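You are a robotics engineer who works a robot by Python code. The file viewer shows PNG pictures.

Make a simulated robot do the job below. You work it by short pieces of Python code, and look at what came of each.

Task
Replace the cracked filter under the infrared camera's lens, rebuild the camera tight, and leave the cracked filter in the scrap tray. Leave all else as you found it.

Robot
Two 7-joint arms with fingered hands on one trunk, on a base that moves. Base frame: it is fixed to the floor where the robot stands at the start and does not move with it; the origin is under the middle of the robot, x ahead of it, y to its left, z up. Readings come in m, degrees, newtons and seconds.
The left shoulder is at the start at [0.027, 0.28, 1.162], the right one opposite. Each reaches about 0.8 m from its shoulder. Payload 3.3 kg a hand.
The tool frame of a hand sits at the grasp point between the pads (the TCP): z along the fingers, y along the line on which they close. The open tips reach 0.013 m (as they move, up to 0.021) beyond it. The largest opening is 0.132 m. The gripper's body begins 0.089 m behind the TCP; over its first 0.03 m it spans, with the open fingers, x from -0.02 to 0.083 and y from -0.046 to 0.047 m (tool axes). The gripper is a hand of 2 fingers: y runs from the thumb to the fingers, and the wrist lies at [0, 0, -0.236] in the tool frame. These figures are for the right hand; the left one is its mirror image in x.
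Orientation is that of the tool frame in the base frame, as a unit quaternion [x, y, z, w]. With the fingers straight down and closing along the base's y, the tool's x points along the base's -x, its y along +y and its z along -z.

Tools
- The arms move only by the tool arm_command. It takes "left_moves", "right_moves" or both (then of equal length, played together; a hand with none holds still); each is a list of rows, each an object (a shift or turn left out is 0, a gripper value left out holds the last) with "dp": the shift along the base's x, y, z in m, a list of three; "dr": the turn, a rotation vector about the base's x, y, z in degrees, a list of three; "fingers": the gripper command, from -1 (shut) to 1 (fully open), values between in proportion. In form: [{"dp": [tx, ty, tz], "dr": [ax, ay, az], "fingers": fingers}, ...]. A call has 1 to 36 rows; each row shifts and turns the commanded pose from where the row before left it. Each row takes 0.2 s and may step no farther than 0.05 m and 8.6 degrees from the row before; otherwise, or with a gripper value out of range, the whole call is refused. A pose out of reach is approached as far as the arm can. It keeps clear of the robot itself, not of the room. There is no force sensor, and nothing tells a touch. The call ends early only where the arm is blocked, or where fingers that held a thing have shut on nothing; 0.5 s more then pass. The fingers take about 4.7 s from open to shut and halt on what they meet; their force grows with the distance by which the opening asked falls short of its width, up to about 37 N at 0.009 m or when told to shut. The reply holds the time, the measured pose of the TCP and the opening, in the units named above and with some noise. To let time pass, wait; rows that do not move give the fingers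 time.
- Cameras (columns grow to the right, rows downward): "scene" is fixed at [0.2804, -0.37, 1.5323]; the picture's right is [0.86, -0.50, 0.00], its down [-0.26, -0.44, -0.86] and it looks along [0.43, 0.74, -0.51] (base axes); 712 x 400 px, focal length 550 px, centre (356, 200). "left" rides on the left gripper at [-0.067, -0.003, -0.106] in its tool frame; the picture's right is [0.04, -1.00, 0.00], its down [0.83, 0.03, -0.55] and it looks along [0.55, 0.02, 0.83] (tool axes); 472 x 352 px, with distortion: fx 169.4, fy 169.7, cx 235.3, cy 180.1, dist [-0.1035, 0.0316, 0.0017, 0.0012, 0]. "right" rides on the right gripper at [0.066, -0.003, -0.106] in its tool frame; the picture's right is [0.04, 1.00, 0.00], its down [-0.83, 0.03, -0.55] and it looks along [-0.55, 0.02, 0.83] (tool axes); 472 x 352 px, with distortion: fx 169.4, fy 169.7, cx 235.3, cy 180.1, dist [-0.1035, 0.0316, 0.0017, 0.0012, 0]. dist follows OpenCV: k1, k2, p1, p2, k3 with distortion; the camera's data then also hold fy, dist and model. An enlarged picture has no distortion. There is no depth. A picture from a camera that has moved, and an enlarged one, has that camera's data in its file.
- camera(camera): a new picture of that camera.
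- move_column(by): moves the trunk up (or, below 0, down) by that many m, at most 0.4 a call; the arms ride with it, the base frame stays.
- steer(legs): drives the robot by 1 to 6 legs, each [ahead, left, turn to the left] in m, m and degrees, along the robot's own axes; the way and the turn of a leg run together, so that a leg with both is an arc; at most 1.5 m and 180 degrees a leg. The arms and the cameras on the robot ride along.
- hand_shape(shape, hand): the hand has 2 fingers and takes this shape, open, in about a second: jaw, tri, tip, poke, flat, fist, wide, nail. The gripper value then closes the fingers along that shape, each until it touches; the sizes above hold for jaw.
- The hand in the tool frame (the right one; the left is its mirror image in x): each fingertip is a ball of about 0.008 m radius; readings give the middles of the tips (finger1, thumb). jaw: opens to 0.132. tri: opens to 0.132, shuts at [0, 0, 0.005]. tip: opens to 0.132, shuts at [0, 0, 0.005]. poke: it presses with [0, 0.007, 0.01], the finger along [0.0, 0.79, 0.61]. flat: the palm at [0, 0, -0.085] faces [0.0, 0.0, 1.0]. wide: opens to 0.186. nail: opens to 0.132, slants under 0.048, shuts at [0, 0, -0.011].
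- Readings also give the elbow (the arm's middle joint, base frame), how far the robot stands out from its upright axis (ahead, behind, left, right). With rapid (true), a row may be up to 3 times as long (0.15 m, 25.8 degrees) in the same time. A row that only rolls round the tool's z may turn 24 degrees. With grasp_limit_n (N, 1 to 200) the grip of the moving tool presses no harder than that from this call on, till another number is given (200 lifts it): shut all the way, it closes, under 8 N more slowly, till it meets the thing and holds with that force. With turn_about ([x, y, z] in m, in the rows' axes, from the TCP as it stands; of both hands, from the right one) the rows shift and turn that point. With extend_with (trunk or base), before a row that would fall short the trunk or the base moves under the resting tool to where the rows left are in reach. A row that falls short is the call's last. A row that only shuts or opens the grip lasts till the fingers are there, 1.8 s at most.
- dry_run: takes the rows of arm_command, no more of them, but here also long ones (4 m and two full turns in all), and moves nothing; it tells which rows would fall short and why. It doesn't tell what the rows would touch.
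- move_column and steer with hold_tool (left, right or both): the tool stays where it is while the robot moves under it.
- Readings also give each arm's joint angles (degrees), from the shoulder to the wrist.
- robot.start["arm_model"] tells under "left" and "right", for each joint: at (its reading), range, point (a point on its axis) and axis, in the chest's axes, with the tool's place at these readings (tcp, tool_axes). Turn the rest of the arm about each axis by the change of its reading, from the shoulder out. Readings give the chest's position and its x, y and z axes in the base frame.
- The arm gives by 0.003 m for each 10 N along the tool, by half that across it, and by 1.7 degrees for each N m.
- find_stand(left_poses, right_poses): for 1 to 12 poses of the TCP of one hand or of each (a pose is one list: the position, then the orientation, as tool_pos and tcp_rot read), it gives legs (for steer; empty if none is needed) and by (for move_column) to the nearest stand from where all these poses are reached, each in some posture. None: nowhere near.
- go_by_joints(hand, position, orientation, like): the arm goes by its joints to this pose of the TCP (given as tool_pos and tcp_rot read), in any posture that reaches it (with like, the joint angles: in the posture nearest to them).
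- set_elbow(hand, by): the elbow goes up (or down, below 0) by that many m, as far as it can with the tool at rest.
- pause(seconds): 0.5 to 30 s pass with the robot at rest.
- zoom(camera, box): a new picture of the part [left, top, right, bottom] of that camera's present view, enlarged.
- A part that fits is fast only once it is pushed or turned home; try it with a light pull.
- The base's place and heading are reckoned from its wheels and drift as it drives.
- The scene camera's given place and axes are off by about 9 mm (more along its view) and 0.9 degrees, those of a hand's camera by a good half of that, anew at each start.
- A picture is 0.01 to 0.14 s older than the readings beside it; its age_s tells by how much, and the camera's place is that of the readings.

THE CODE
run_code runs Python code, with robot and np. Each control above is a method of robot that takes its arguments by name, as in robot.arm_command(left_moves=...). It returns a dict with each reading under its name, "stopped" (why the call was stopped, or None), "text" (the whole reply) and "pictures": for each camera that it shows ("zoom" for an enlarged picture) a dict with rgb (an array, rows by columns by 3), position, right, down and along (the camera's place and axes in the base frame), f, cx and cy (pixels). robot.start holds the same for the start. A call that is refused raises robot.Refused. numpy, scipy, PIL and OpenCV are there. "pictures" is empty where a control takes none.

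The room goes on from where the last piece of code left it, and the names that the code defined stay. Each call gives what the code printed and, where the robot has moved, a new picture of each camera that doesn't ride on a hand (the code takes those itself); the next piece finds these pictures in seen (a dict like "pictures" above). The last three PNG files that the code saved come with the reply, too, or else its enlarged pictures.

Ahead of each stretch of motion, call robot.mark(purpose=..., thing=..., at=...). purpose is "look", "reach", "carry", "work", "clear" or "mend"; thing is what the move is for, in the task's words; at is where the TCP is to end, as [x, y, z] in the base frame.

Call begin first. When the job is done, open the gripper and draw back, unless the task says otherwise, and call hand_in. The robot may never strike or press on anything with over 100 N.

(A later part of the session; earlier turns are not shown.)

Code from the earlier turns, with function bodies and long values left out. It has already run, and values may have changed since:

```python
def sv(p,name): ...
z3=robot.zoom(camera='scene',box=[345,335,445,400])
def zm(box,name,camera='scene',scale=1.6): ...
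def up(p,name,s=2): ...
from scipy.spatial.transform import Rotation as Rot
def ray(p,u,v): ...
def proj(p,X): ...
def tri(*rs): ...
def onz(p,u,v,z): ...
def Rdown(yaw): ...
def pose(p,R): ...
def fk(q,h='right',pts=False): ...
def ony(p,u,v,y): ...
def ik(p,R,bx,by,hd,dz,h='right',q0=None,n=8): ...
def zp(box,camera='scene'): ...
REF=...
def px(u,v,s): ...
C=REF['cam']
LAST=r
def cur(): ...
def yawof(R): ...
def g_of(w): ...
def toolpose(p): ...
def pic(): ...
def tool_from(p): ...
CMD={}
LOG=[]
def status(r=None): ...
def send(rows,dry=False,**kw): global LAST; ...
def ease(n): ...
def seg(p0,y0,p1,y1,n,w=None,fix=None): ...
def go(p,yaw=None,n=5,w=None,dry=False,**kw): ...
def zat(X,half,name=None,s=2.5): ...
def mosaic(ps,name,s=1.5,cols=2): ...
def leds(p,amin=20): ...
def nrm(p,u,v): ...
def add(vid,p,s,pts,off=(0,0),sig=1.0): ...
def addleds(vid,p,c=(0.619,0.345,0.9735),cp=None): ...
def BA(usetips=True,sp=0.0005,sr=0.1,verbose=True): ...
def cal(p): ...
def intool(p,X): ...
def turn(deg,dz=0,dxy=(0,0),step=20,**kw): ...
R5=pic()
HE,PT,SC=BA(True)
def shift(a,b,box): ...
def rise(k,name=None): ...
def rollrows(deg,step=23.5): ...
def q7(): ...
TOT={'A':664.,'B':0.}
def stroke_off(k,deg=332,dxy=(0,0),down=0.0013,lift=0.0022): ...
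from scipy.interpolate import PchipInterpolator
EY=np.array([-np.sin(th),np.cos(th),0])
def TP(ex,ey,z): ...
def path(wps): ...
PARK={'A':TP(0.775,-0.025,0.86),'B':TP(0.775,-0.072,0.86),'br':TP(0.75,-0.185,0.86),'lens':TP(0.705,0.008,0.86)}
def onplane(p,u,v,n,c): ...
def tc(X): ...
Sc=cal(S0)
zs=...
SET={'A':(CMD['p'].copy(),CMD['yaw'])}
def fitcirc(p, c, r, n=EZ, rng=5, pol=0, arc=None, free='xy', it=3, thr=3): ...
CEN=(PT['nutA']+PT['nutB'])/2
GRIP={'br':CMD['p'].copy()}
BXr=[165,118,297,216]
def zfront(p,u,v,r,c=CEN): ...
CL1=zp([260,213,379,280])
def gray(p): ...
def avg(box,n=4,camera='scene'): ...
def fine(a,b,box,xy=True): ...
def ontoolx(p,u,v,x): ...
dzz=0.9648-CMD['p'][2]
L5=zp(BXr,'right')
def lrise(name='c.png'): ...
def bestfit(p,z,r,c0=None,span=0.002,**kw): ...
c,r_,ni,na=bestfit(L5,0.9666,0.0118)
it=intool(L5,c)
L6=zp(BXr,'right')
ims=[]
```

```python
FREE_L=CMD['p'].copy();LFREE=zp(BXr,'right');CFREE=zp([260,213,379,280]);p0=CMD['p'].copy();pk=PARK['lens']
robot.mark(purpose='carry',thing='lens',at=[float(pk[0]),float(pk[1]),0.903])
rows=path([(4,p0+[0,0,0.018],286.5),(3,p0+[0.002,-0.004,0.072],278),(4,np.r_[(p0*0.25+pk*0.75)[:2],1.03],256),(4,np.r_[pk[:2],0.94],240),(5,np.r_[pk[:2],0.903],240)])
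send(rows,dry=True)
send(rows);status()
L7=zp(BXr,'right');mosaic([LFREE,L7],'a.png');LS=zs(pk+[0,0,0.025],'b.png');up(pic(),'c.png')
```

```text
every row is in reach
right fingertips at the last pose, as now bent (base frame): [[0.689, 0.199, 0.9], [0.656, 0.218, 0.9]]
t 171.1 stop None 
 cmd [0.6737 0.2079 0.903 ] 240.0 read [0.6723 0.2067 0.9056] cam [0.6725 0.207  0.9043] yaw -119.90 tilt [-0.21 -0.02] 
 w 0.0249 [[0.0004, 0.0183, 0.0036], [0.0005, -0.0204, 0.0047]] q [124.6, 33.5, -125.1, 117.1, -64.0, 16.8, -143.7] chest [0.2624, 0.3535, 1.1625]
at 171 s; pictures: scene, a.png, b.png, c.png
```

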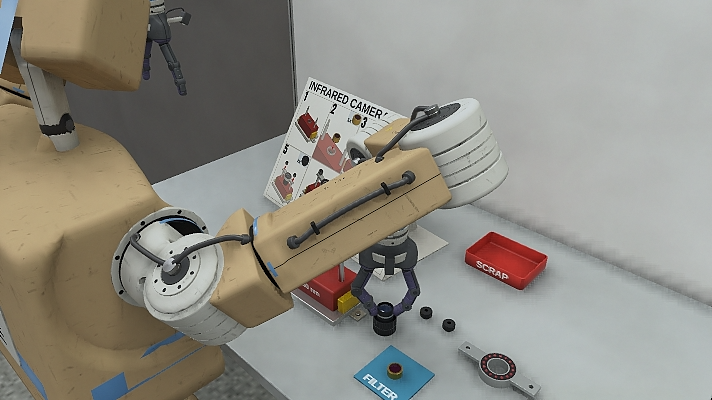

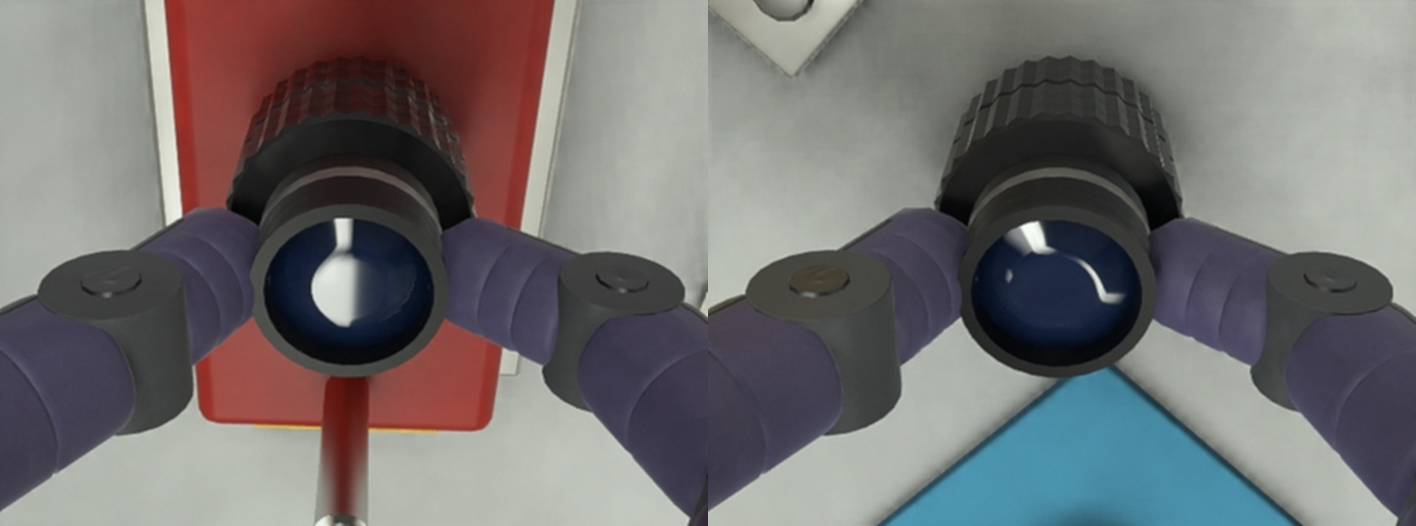

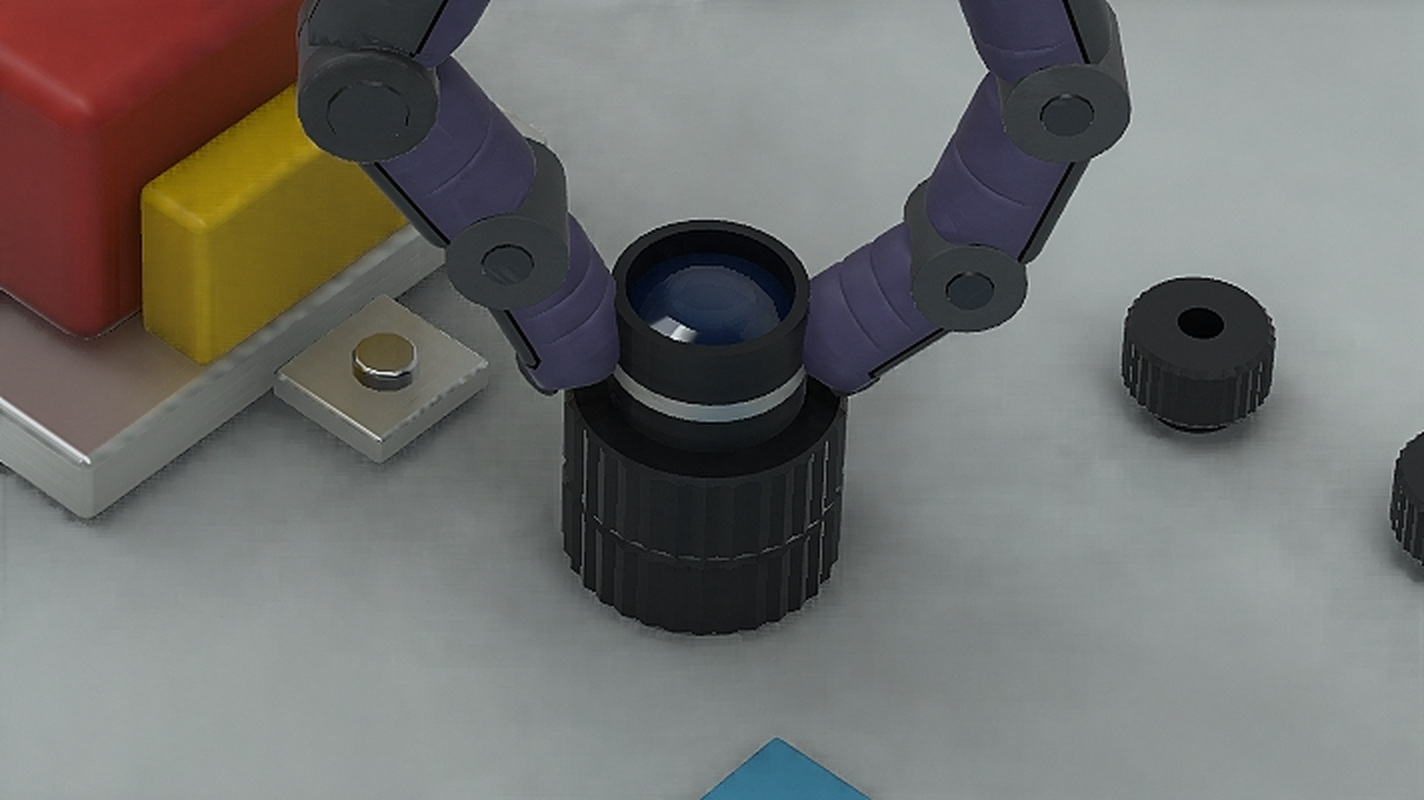

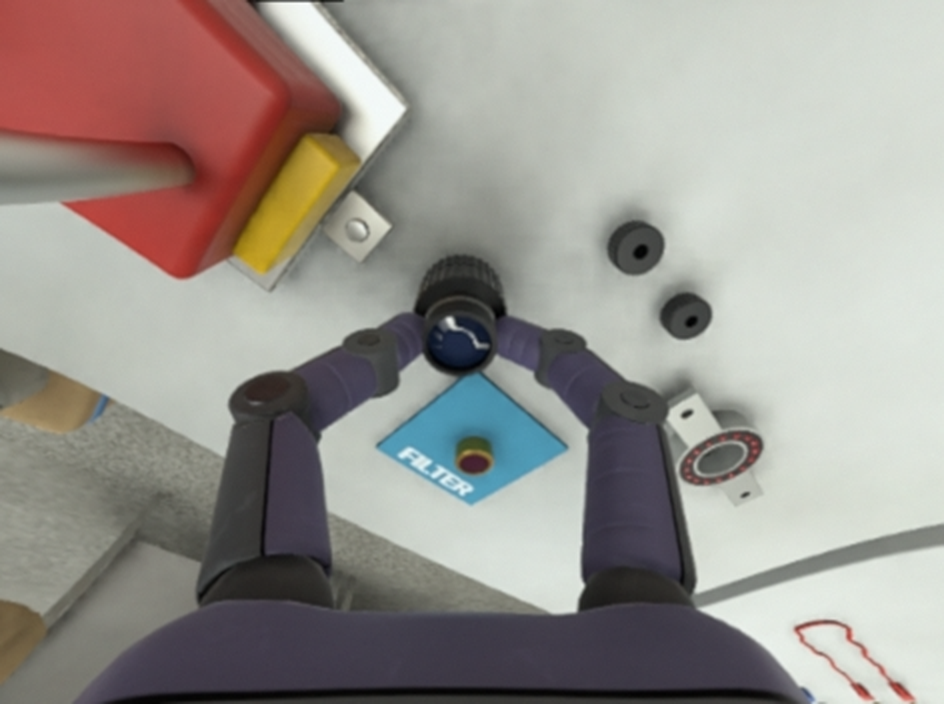

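```python
print('table z',zfront(LS,*px(91,519,2),0,PT['bFR']),'base top',zfront(LS,*px(90,461,2),0,PT['bFR']))
a=bestfit(L7,0.909,0.0118);b=bestfit(LS,0.909,0.0118,c0=a[0]);print(a,b)
def tri2(p,X,q,Y):
    o1=cal(p)['position'];o2=cal(q)['position'];d1=X-o1;d2=Y-o2
    return tri((o1,d1/np.linalg.norm(d1)),(o2,d2/np.linalg.norm(d2)))
X,e=tri2(L7,a[0],LS,b[0]);print(X,e,intool(L7,X),'bottom',zfront(LS,*px(703,635,2),0.0195,X))
F=REF['fil'];o=bestfit(F,PT['fil'][2],0.0095,c0=PT['fil']);print(o)
FN=zat(PT['fil'],39,'a.png');o=bestfit(FN,PT['fil'][2],0.0095,c0=PT['fil']);print(o)
Z3=z3['pictures']['zoom'];print('filter dia',np.linalg.norm(onz(cal(Z3),308,207,0.875)-onz(cal(Z3),405.5,207,0.875)),'bottom',zfront(Z3,355,276,0.012,PT['fil']))
```

```text
table z 0.8593678985794873 base top 0.8706389733242426
(array([0.6721, 0.2085, 0.909 ]), np.float64(0.01177689742852534), 90, 90) (array([0.6713, 0.2059, 0.909 ]), np.float64(0.011909714714669254), 87, 90)
[0.6719 0.2075 0.9075] [0.00037147390624370203, 0.00037147390624377066] [ 0.0002 -0.0008 -0.0031] bottom 0.8599361257655311
(array([0.6307, 0.1129, 0.8757]), np.float64(0.009435287098811121), 90, 90)
(array([0.629 , 0.112 , 0.8757]), np.float64(0.009466258821068045), 90, 90)
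filter dia 0.024490792601117757 bottom 0.8636004140656396
at 171 s; pictures: a.png
```

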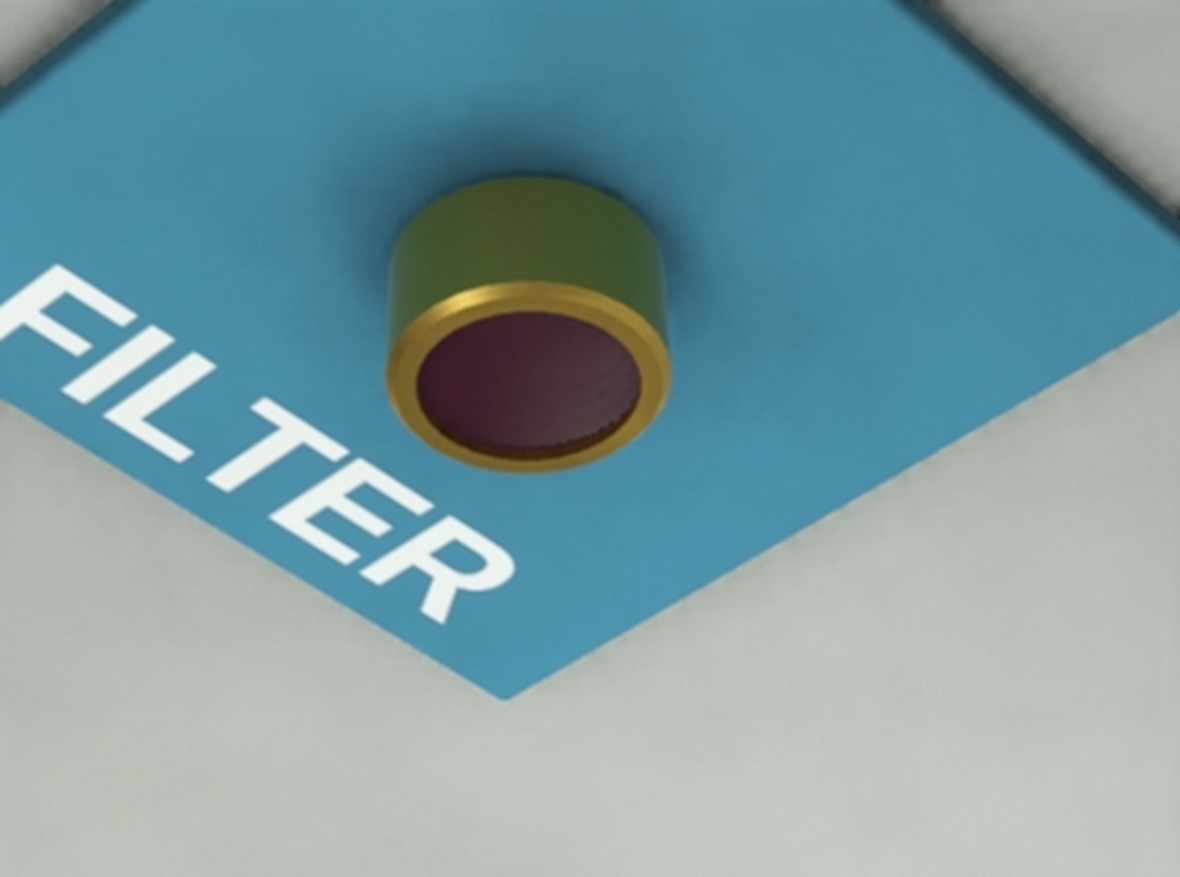

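```python
send([{'dp':[0,0,-0.0012]}]);SET['lens']=(CMD['p'].copy(),CMD['yaw'])
robot.mark(purpose='clear',thing='lens',at=[float(x) for x in CMD['p']])
send([{'fingers':g_of(0.042)}]);L8=zp(BXr,'right');LS2=zs(pk+[0,0,0.025]);print(bestfit(L8,0.907,0.0118),bestfit(LS2,0.907,0.0118,c0=X))
pF=np.array([0.6215,0.3501,0.955]);p0=CMD['p'].copy()
robot.mark(purpose='reach',thing='cracked filter',at=[0.6215,0.3501,0.935])
rows=path([(2,p0+[0,0,0.04],240),(3,np.r_[(p0*0.85+pF*0.15)[:2],1.008],246),(3,np.r_[(p0*0.08+pF*0.92)[:2],1.012],256),(4,pF,260)])
send(rows);status()
F1=zat(CEN+[0,0,0.93],39,'a.png');CF1=zp([260,213,379,280]);up(CF1,'c.png')
```

```text
(array([0.6723, 0.2083, 0.907 ]), np.float64(0.011992879786214179), 90, 90) (array([0.6725, 0.2078, 0.907 ]), np.float64(0.011948846895764979), 87, 90)
Traceback (most recent call last):
  File "code46", line 6, in <module>
    rows=path([(2,p0+[0,0,0.04],240),(3,np.r_[(p0*0.85+pF*0.15)[:2],1.008],246),(3,np.r_[(p0*0.08+pF*0.92)[:2],1.012],256),(4,pF,260)])
  File "code24", line 14, in path
    assert max(np.linalg.norm(r['dp']) for r in rows)<0.05 and max(abs(r['dr'][2]) for r in rows)<8.6
           ^^^^^^^^^^^^^^^^^^^^^^^^^^^^^^^^^^^^^^^^^^^^^^^^^^^^^^^^^^^^^^^^^^^^^^^^^^^^^^^^^^^^^^^^^^
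AssertionError
at 173 s; pictures: scene, 299_zoom.png, 300_zoom.png
```

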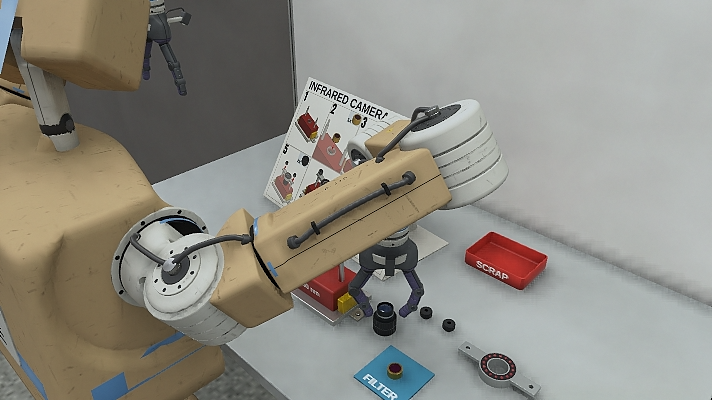

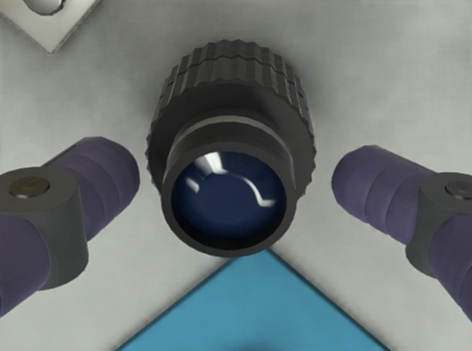

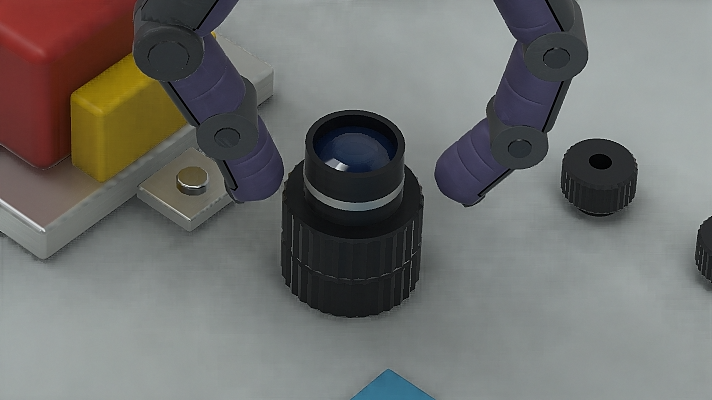

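```python
rows=path([(2,p0+[0,0,0.04],240),(3,np.r_[(p0*0.85+pF*0.15)[:2],1.008],246),(4,np.r_[(p0*0.08+pF*0.92)[:2],1.012],256),(4,pF,260)])
send(rows);status()
F1=zat(CEN+[0,0,0.93],39,'a.png');CF1=zp([260,213,379,280]);up(CF1,'c.png')
```

```text
t 176.7 stop None 
 cmd [0.6215 0.3501 0.955 ] 260.0 read [0.6217 0.3469 0.9567] cam [0.6219 0.3465 0.9551] yaw -99.99 tilt [-0.3  -0.05] 
 w 0.0423 [[-0.0005, 0.0294, 0.005], [0.0005, -0.0313, 0.004]] q [127.3, 9.4, -113.5, 107.1, -63.1, 28.3, -145.3] chest [0.2631, 0.3535, 1.1626]
at 177 s; pictures: scene, a.png, c.png
```

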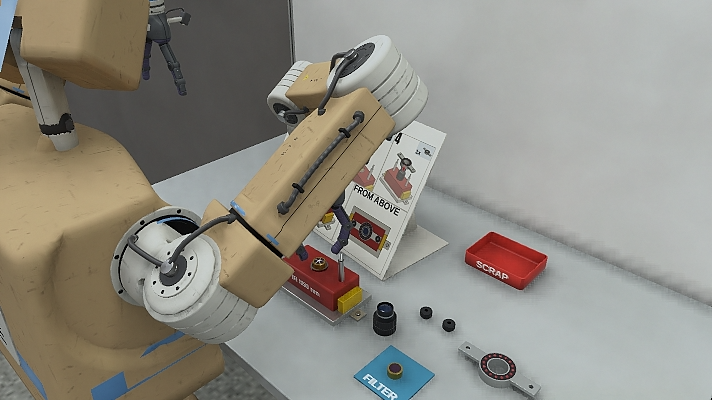

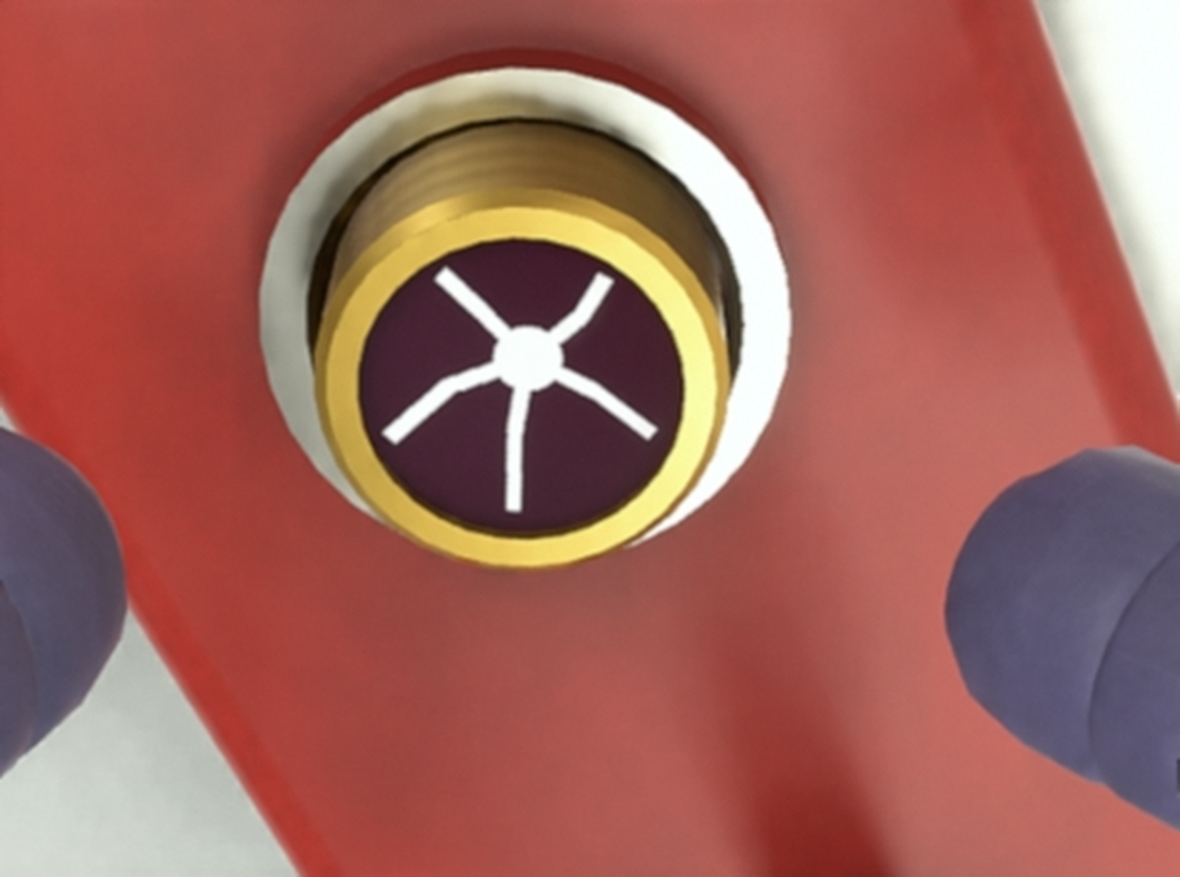

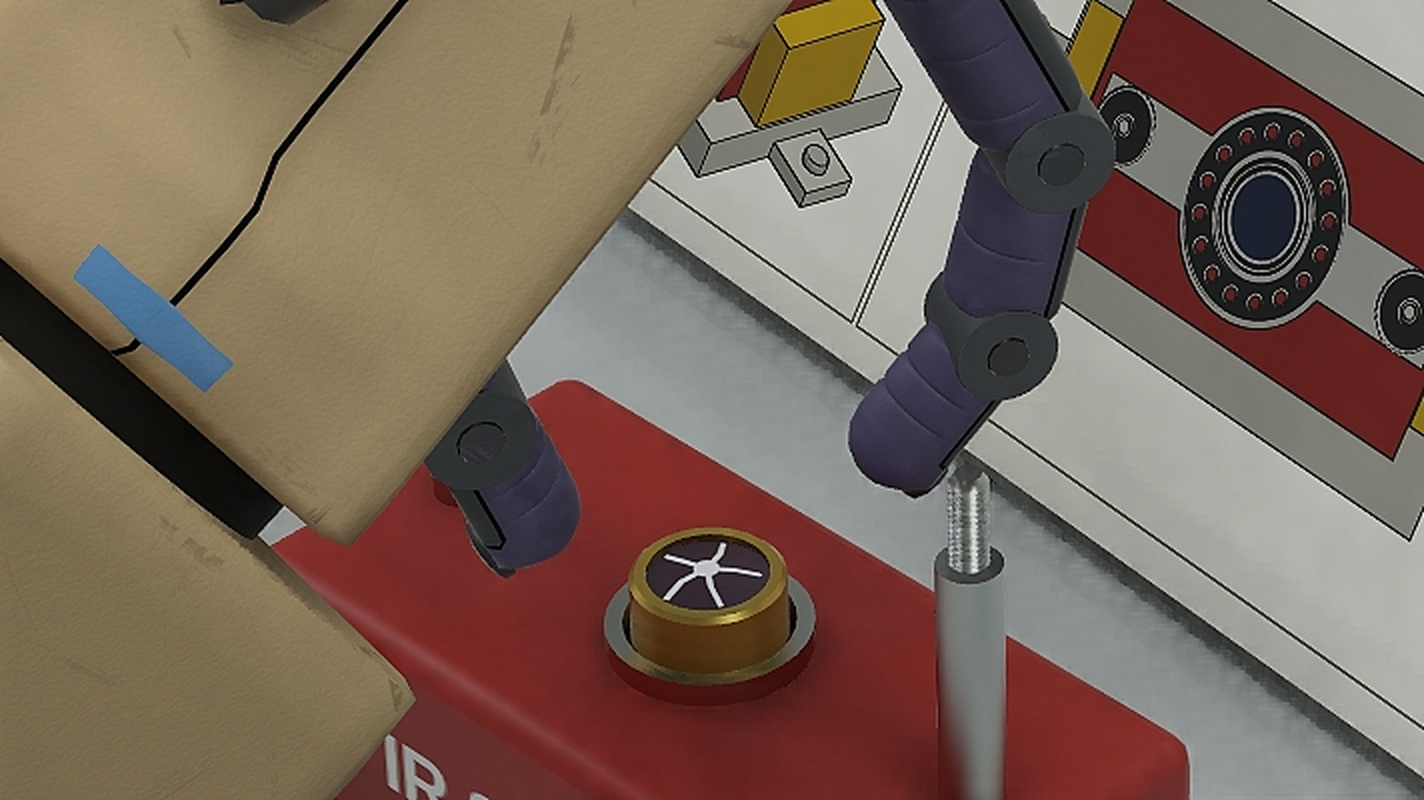

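```python
def zon(p,X,c=CEN):
    o=cal(p)['position'];d=X-o;h=d[:2]/np.linalg.norm(d[:2]);t=((c[:2]-o[:2])@h)/np.linalg.norm(d[:2]);Y=o+d*t;return Y[2],(Y[:2]-c[:2])
a=bestfit(CF1,0.932,0.0095,c0=CEN);print(a,zon(CF1,a[0]))
b=bestfit(CF1,0.922,0.016,c0=CEN,arc=(130,380));print(b,zon(CF1,b[0]))
zf=zon(CF1,a[0])[0];zc=zon(CF1,b[0])[0]
a=bestfit(F1,zf,0.0095,c0=CEN);print(a,a[0]-tool_from(F1)[0])
b=bestfit(F1,zc,0.016,c0=CEN,arc=(-50,210));print(b,b[0]-tool_from(F1)[0])
b=bestfit(F1,zc,0.0133,c0=CEN,arc=(-20,180),pol=1);print(b)
b=bestfit(CL1,0.9665,0.0118,c0=CEN);print('lens top',b,zon(CL1,b[0]))
for l in LOG[-12:]: print(((np.array(l[2])+l[3])/2-l[0])*1000,l[1])
```

```text
(array([0.6196, 0.3477, 0.932 ]), np.float64(0.009410412047513556), 84, 90) (np.float64(0.9303535162479963), array([-0.,  0.]))
(array([0.6202, 0.3489, 0.922 ]), np.float64(0.01602281602165189), 80, 84) (np.float64(0.9213462483395417), array([-0.0001,  0.    ]))
(array([0.6204, 0.3492, 0.9304]), np.float64(0.00944692841973096), 90, 90) [-0.0015  0.0027 -0.0247]
(array([0.6204, 0.3492, 0.9213]), np.float64(0.0160969222056102), 87, 87) [-0.0015  0.0027 -0.0338]
(array([0.6204, 0.3493, 0.9213]), np.float64(0.013229123224616113), 67, 67)
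lens top (array([0.621 , 0.3512, 0.9665]), np.float64(0.011419018198679418), 24, 90) (np.float64(0.9676233700072827), array([-0.0003,  0.0001]))
[-0.9274 -0.7675 -0.5191] 106.5
[-1.1136 -1.5609 -2.5687] 106.5
[-1.4807 -1.293  -6.0606] 106.5
[-0.7613 -0.7494 -1.9553] 111.5
[ 0.1603 -0.6243 -1.4795] 151.5
[-0.1008  0.7147  0.1993] -42.0
[-1.0791  0.313  -1.8912] 286.5
[-1.177   0.0104 -1.9565] 286.50000000000006
[-0.6994  0.6022 -0.5471] 286.5000000000001
[ 0.0449  0.354  -0.0103] 286.50000000000017
[-1.2906 -1.0557  1.9661] 240.0
[ 0.2919 -3.385   0.899 ] 260.0
at 177 s; pictures: none, as the robot has not moved
```

```python
go(CMD['p']+[-0.0012,0.0022,-0.0225],n=4,w=0.036);status()
BXc=[191,134,269,192]
F2=zp(BXc,'right');up(F2,'a.png',2.5);CF2=zp([260,213,379,280]);up(CF2,'c.png')
a=bestfit(F2,zf,0.00945);print(a,a[0]-tool_from(F2)[0],intool(F2,a[0]))
```

```text
t 178.0 stop None 
 cmd [0.6203 0.3523 0.9325] 260.0 read [0.6216 0.3516 0.9326] cam [0.6218 0.3516 0.9327] yaw -100.03 tilt [-0.27 -0.01] 
 w 0.0356 [[0.0001, 0.0246, 0.005], [-0.0002, -0.0257, 0.0054]] q [124.1, 8.0, -114.5, 106.9, -61.9, 25.0, -144.5] chest [0.2631, 0.3536, 1.1626]
(array([0.6217, 0.3488, 0.9304]), np.float64(0.009518834731447996), 90, 90) [-0.0001 -0.0028 -0.0024] [-0.0027  0.0004  0.0024]
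at 178 s; pictures: scene, a.png, c.png
```

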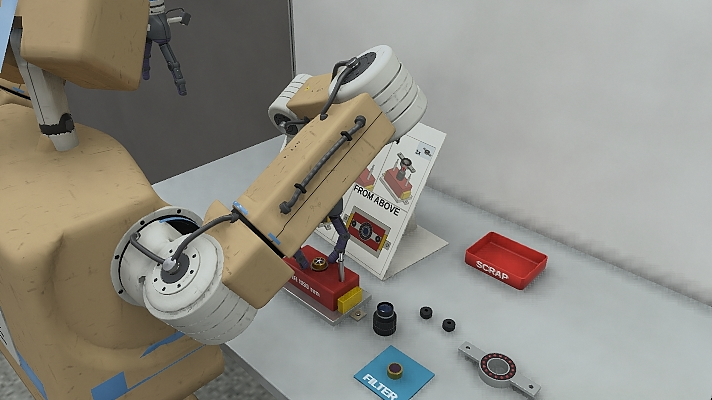

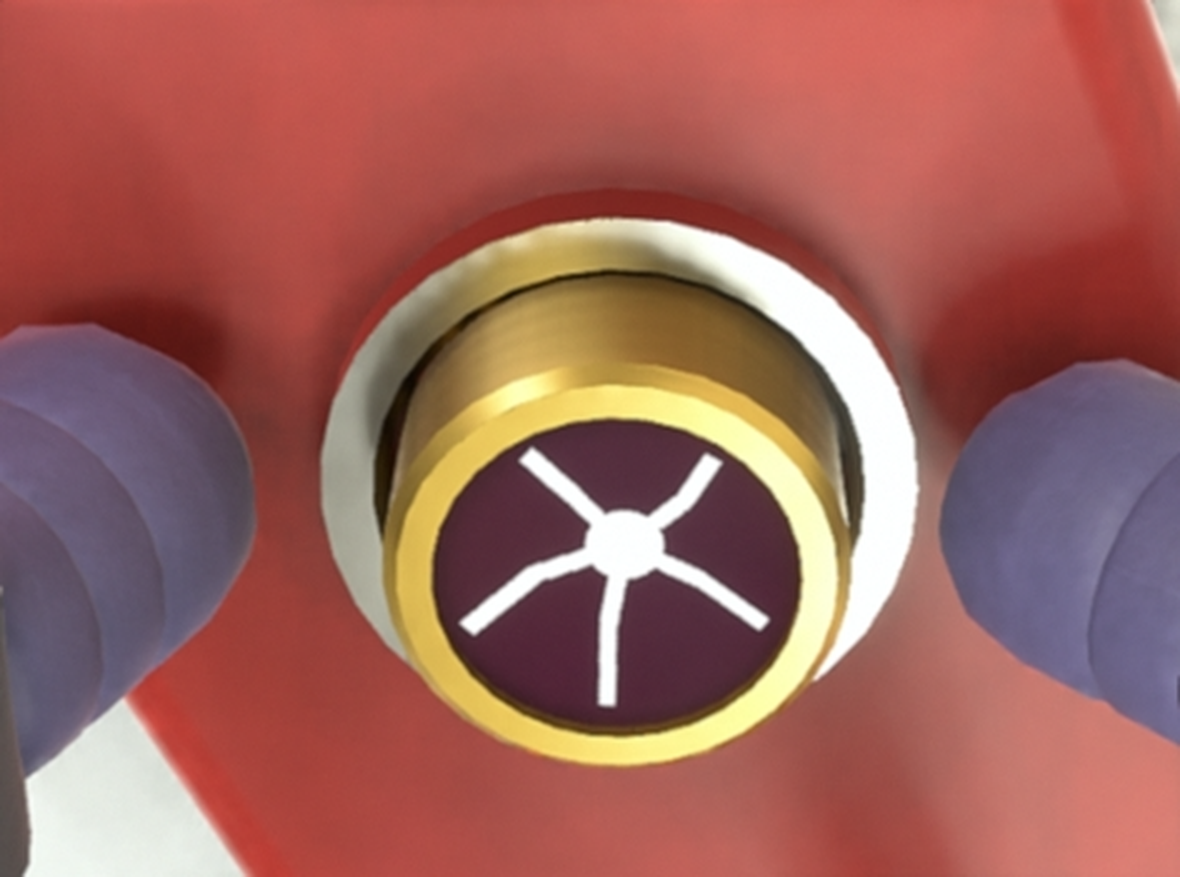

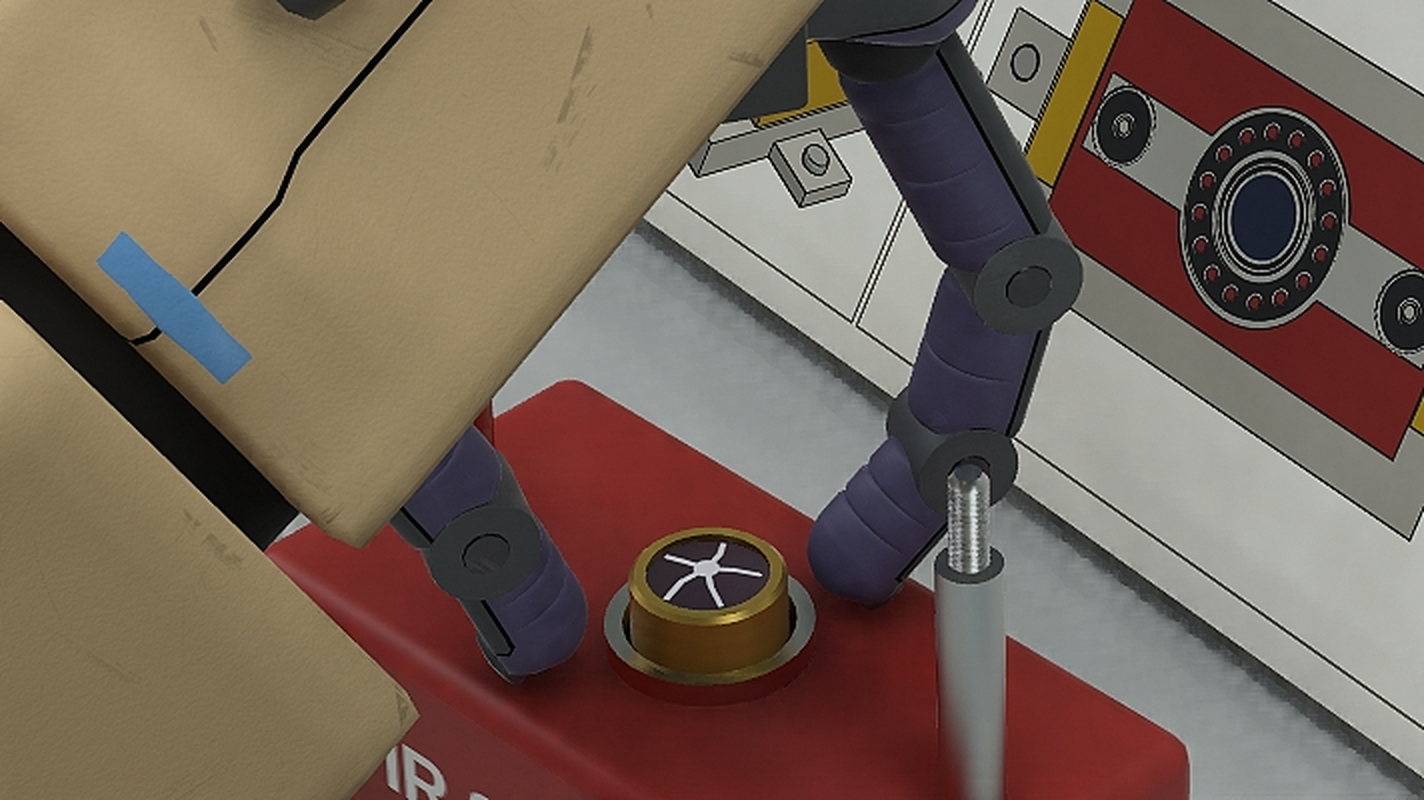

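```python
send([{'dp':[0.0002,-0.0026,0.0003]},{},{'fingers':-1}],grasp_limit_n=10);status()
F3=zp(BXc,'right');a=bestfit(F3,zf,0.00945);print(a,intool(F3,a[0]));GRIP['fil']=CMD['p'].copy();CF3=zp([260,213,379,280])
robot.mark(purpose='carry',thing='cracked filter',at=[float(x) for x in TP(0.99,-0.045,0.885)])
go(CMD['p']+[0,0,0.012],n=4);status()
F4=zp(BXc,'right');CF4=zp([260,213,379,280]);mosaic([F3,F4],'a.png');mosaic([CF3,CF4],'c.png',1.5,1)
```

```text
t 179.8 stop None 
 cmd [0.6205 0.3497 0.9328] 260.0 read [0.6201 0.3504 0.9329] cam [0.6195 0.35   0.9346] yaw -100.15 tilt [-0.17  0.04] 
 w 0.0215 [[-0.0005, 0.0192, 0.0046], [0.0003, -0.017, 0.0042]] q [124.3, 8.5, -114.4, 107.5, -62.0, 24.9, -144.4] chest [0.2631, 0.3536, 1.1626]
(array([0.6201, 0.3486, 0.9304]), np.float64(0.009695616924473328), 90, 90) [-0.0013  0.0008  0.0042]
t 180.9 stop None 
 cmd [0.6205 0.3497 0.9448] 260.0 read [0.6204 0.3493 0.9448] cam [0.6207 0.3498 0.9437] yaw -100.08 tilt [-0.27  0.05] 
 w 0.0208 [[-0.0004, 0.0182, 0.0047], [0.0003, -0.017, 0.0042]] q [125.8, 8.8, -113.6, 107.4, -62.7, 26.7, -144.6] chest [0.263, 0.3536, 1.1626]
at 181 s; pictures: scene, a.png, c.png
```

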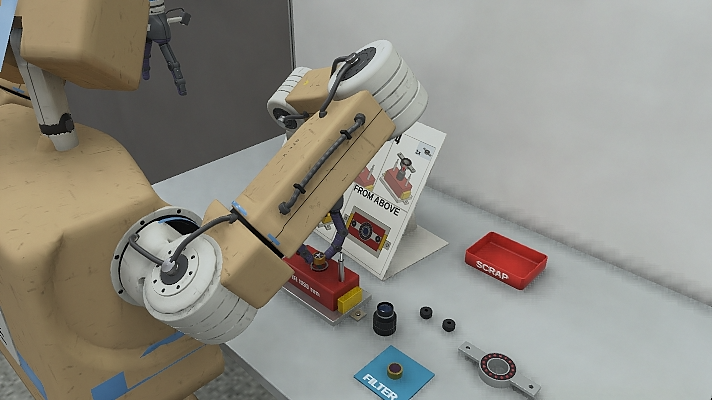

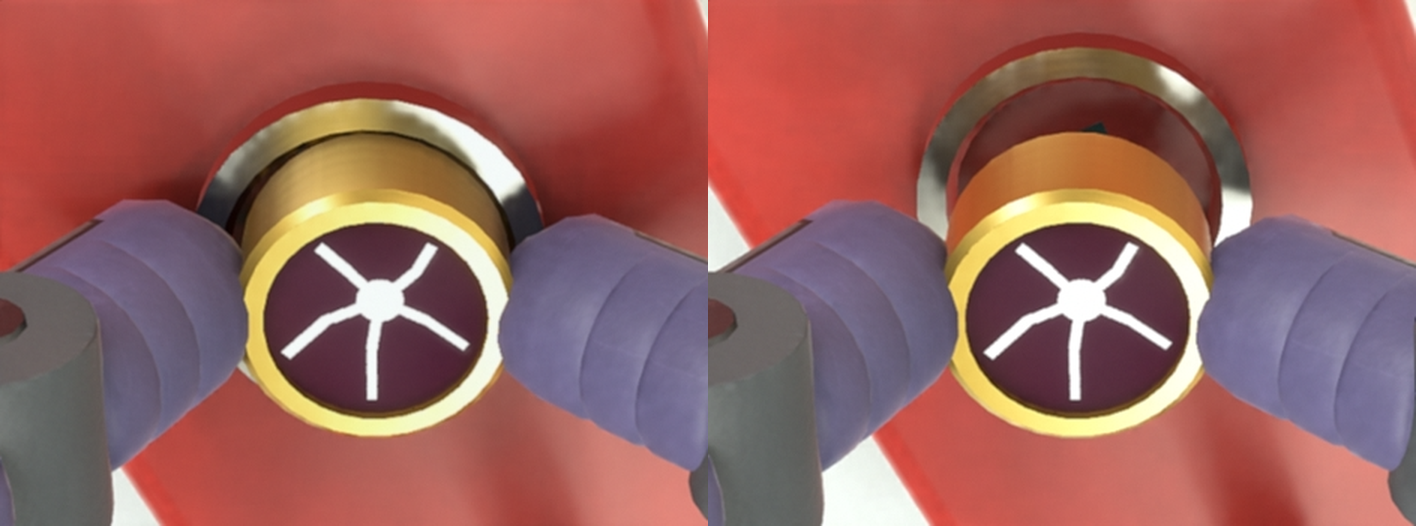

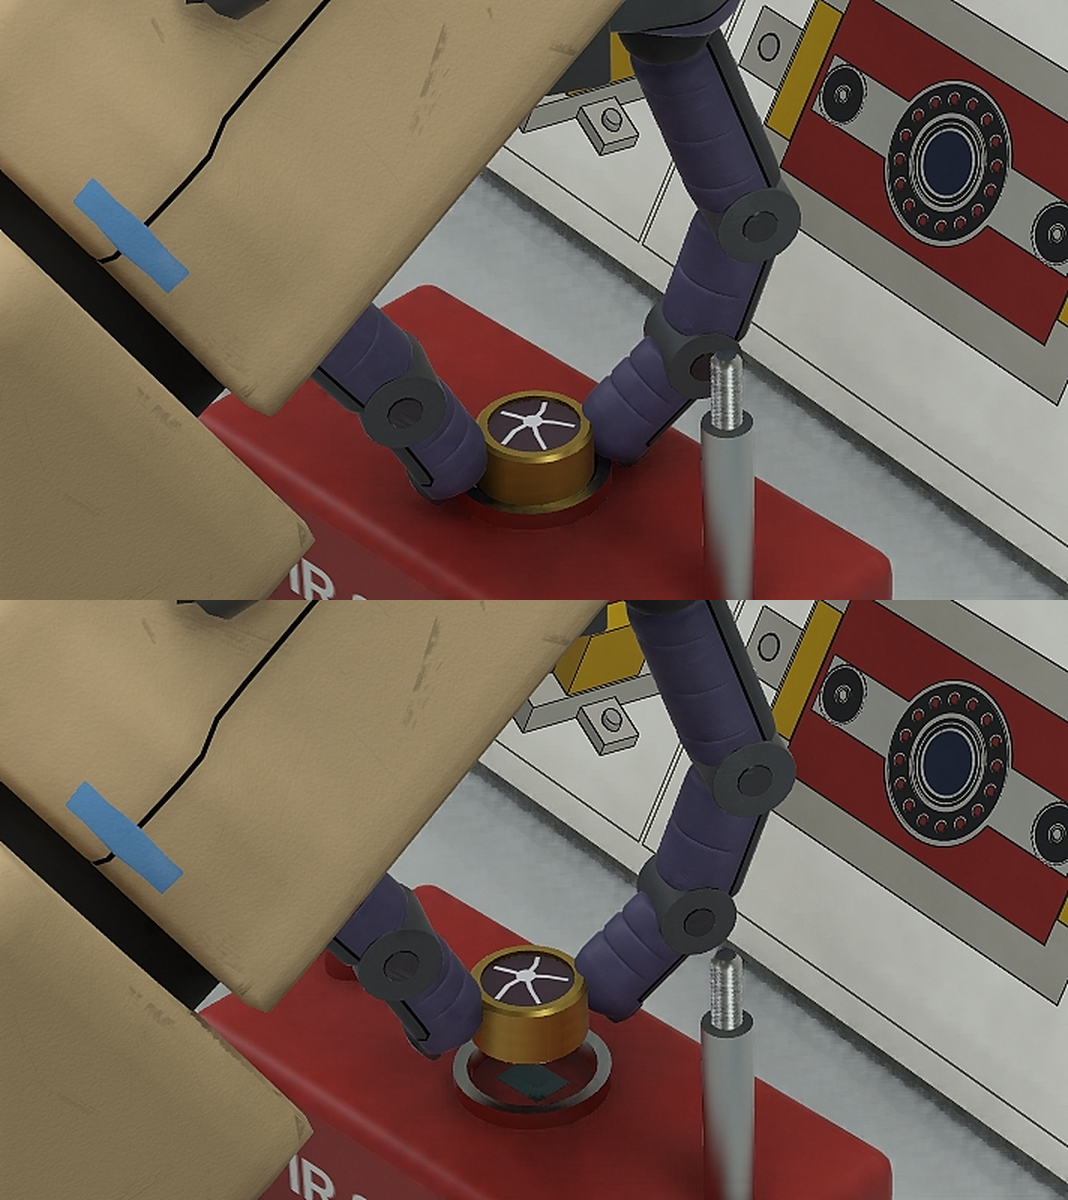

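```python
CMD['tilt']=0.
def Rfull(yaw,tilt): return Rot.from_rotvec(-EY*np.radians(tilt))*Rdown(yaw)
def path2(wps):
    # (rows, position, yaw, tilt, opening)
    t=np.cumsum([0]+[w[0] for w in wps]);Y=np.array([np.r_[CMD['p'],CMD['yaw'],CMD['tilt']]]+[np.r_[w[1],w[2],w[3]] for w in wps])
    tt=np.r_[-1,t,t[-1]+1];YY=np.vstack([Y[0],Y,Y[-1]]);k=np.arange(t[-1]+1)
    P=PchipInterpolator(tt,YY[:,:3])(k);yw=np.interp(k,t,Y[:,3]);tl=np.interp(k,t,Y[:,4]);rows=[]
    for i in range(t[-1]):
        dr=np.degrees((Rfull(yw[i+1],tl[i+1])*Rfull(yw[i],tl[i]).inv()).as_rotvec())
        row={'dp':[float(x) for x in P[i+1]-P[i]],'dr':[float(x) for x in dr]}
        w=wps[int(np.searchsorted(t,i,side='right'))-1]
        if len(w)>4 and w[4] is not None: row['fingers']=g_of(w[4])
        rows.append(row)
    print('max step',max(np.linalg.norm(r['dp']) for r in rows),max(np.linalg.norm(r['dr']) for r in rows))
    return rows,(wps[-1][2],wps[-1][3])
print('rim FL',tc(tri(ray(Sc,465.5,249),ray(cal(R5),186/2,448/2))[0]),'rim BR',tc(tri(ray(Sc,547.5,257),ray(cal(R5),34/2,476/2))[0]))
p0=CMD['p'].copy()
rows,fin=path2([(4,p0+[0,0,0.065],245,0),(6,TP(0.77,0.0,1.005),205,12),(7,TP(0.975,-0.048,0.94),196.5,42),(3,TP(0.992,-0.048,0.90),196.5,42)])
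send(rows+[{'dp':[0,0,-0.018]}],dry=True)
print(ik(TP(0.992,-0.048,0.882),Rfull(196.5,42),0.2558,0.3503,17.3,0,q0=LAST['right_joint angles']))
up(REF['tray'],'a.png',2)
```

```text
rim FL [0.9683 0.0234 0.8764] rim BR [ 1.0464 -0.1138  0.8887]
max step 0.04030500229425651 6.959880062441611
every row is in reach
right fingertips at the last pose, as now bent (base frame): [[0.973, 0.219, 0.878], [0.962, 0.252, 0.879]]
(array([  80.,   38.,  -78.,   71.,  -50.,  -30., -161.]), 0.0, array([0.64, 0.02, 1.11]))
at 181 s; pictures: scene, a.png
```

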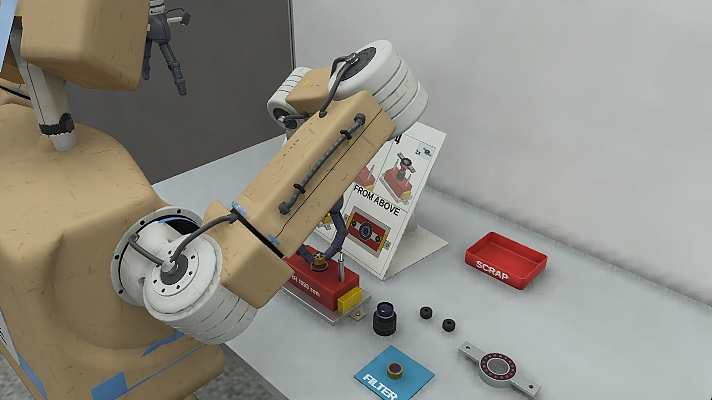

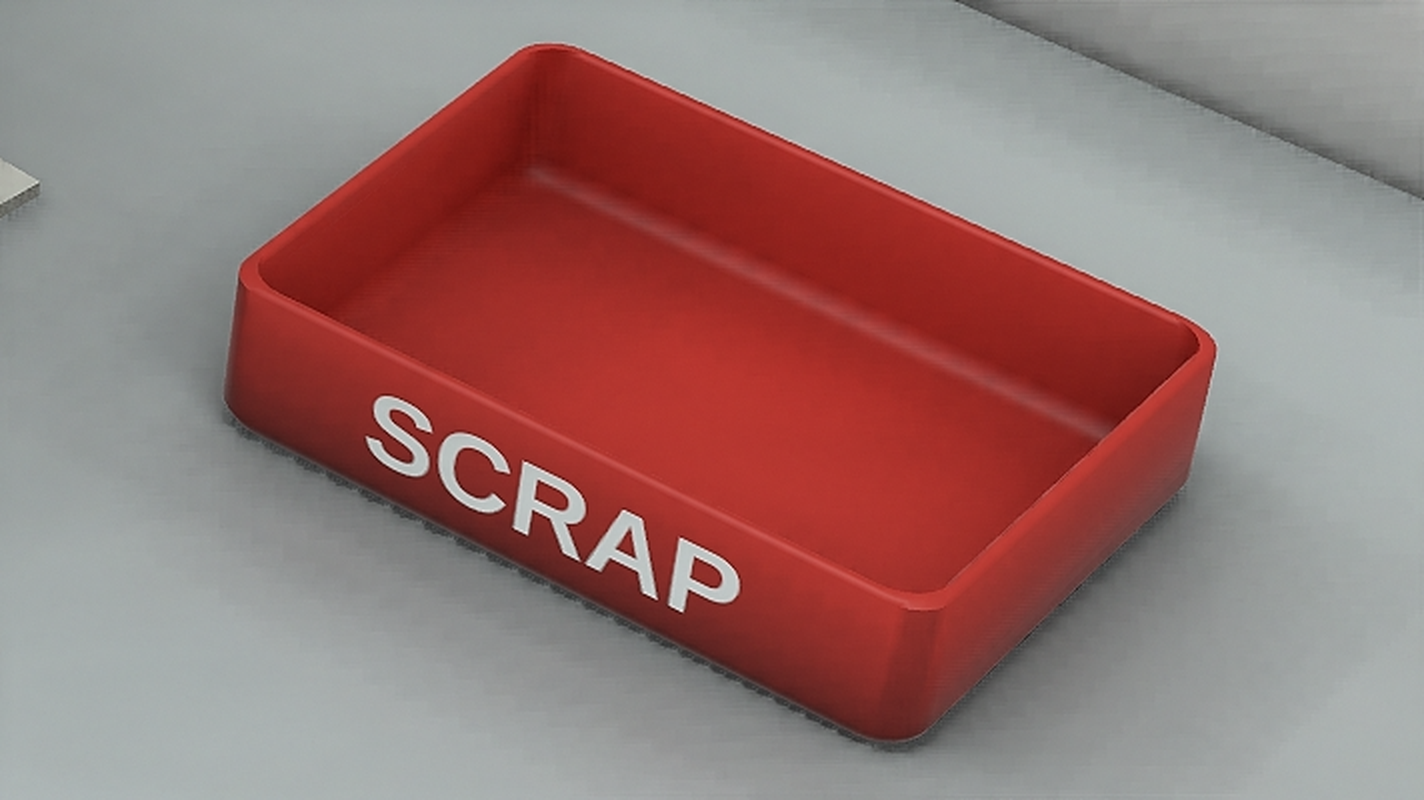

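```python
rows,fin=path2([(4,p0+[0,0,0.065],245,0),(6,TP(0.77,0.0,1.005),205,9),(7,TP(0.975,-0.048,0.94),196.5,32),(5,TP(0.992,-0.048,0.886),196.5,32)])
d=robot.dry_run(right_moves=rows+[{'dp':[0,0,-0.005]}])['text'];print(d)
print(ik(TP(0.992,-0.048,0.882),Rfull(196.5,32),0.2558,0.3503,17.3,0,q0=LAST['right_joint angles']))
if d.startswith('every row'):
    send(rows);CMD['yaw'],CMD['tilt']=fin;status()
    F5=zp(BXr,'right');up(F5,'a.png',2);TS=zp([446,228,565,295]);up(TS,'b.png',2)
```

```text
max step 0.04030500229425651 6.833147544433243
every row is in reach
right fingertips at the last pose, as now bent (base frame): [[0.972, 0.219, 0.877], [0.961, 0.252, 0.878]]
(array([  91.,   29.,  -93.,   55.,  -57.,  -13., -156.]), 0.0, array([0.66, 0.06, 1.16]))
t 186.3 stop None 
 cmd [0.9648 0.2357 0.886 ] 196.5 read [0.9645 0.2366 0.8872] cam [0.9647 0.2355 0.8871] yaw -163.57 tilt [28.93  8.4 ] 
 w 0.0208 [[-0.0004, 0.0182, 0.0047], [0.0003, -0.017, 0.0042]] q [105.2, 24.4, -127.6, 61.2, -42.5, 3.7, -134.7] chest [0.2633, 0.3523, 1.1619]
at 186 s; pictures: scene, a.png, b.png
```

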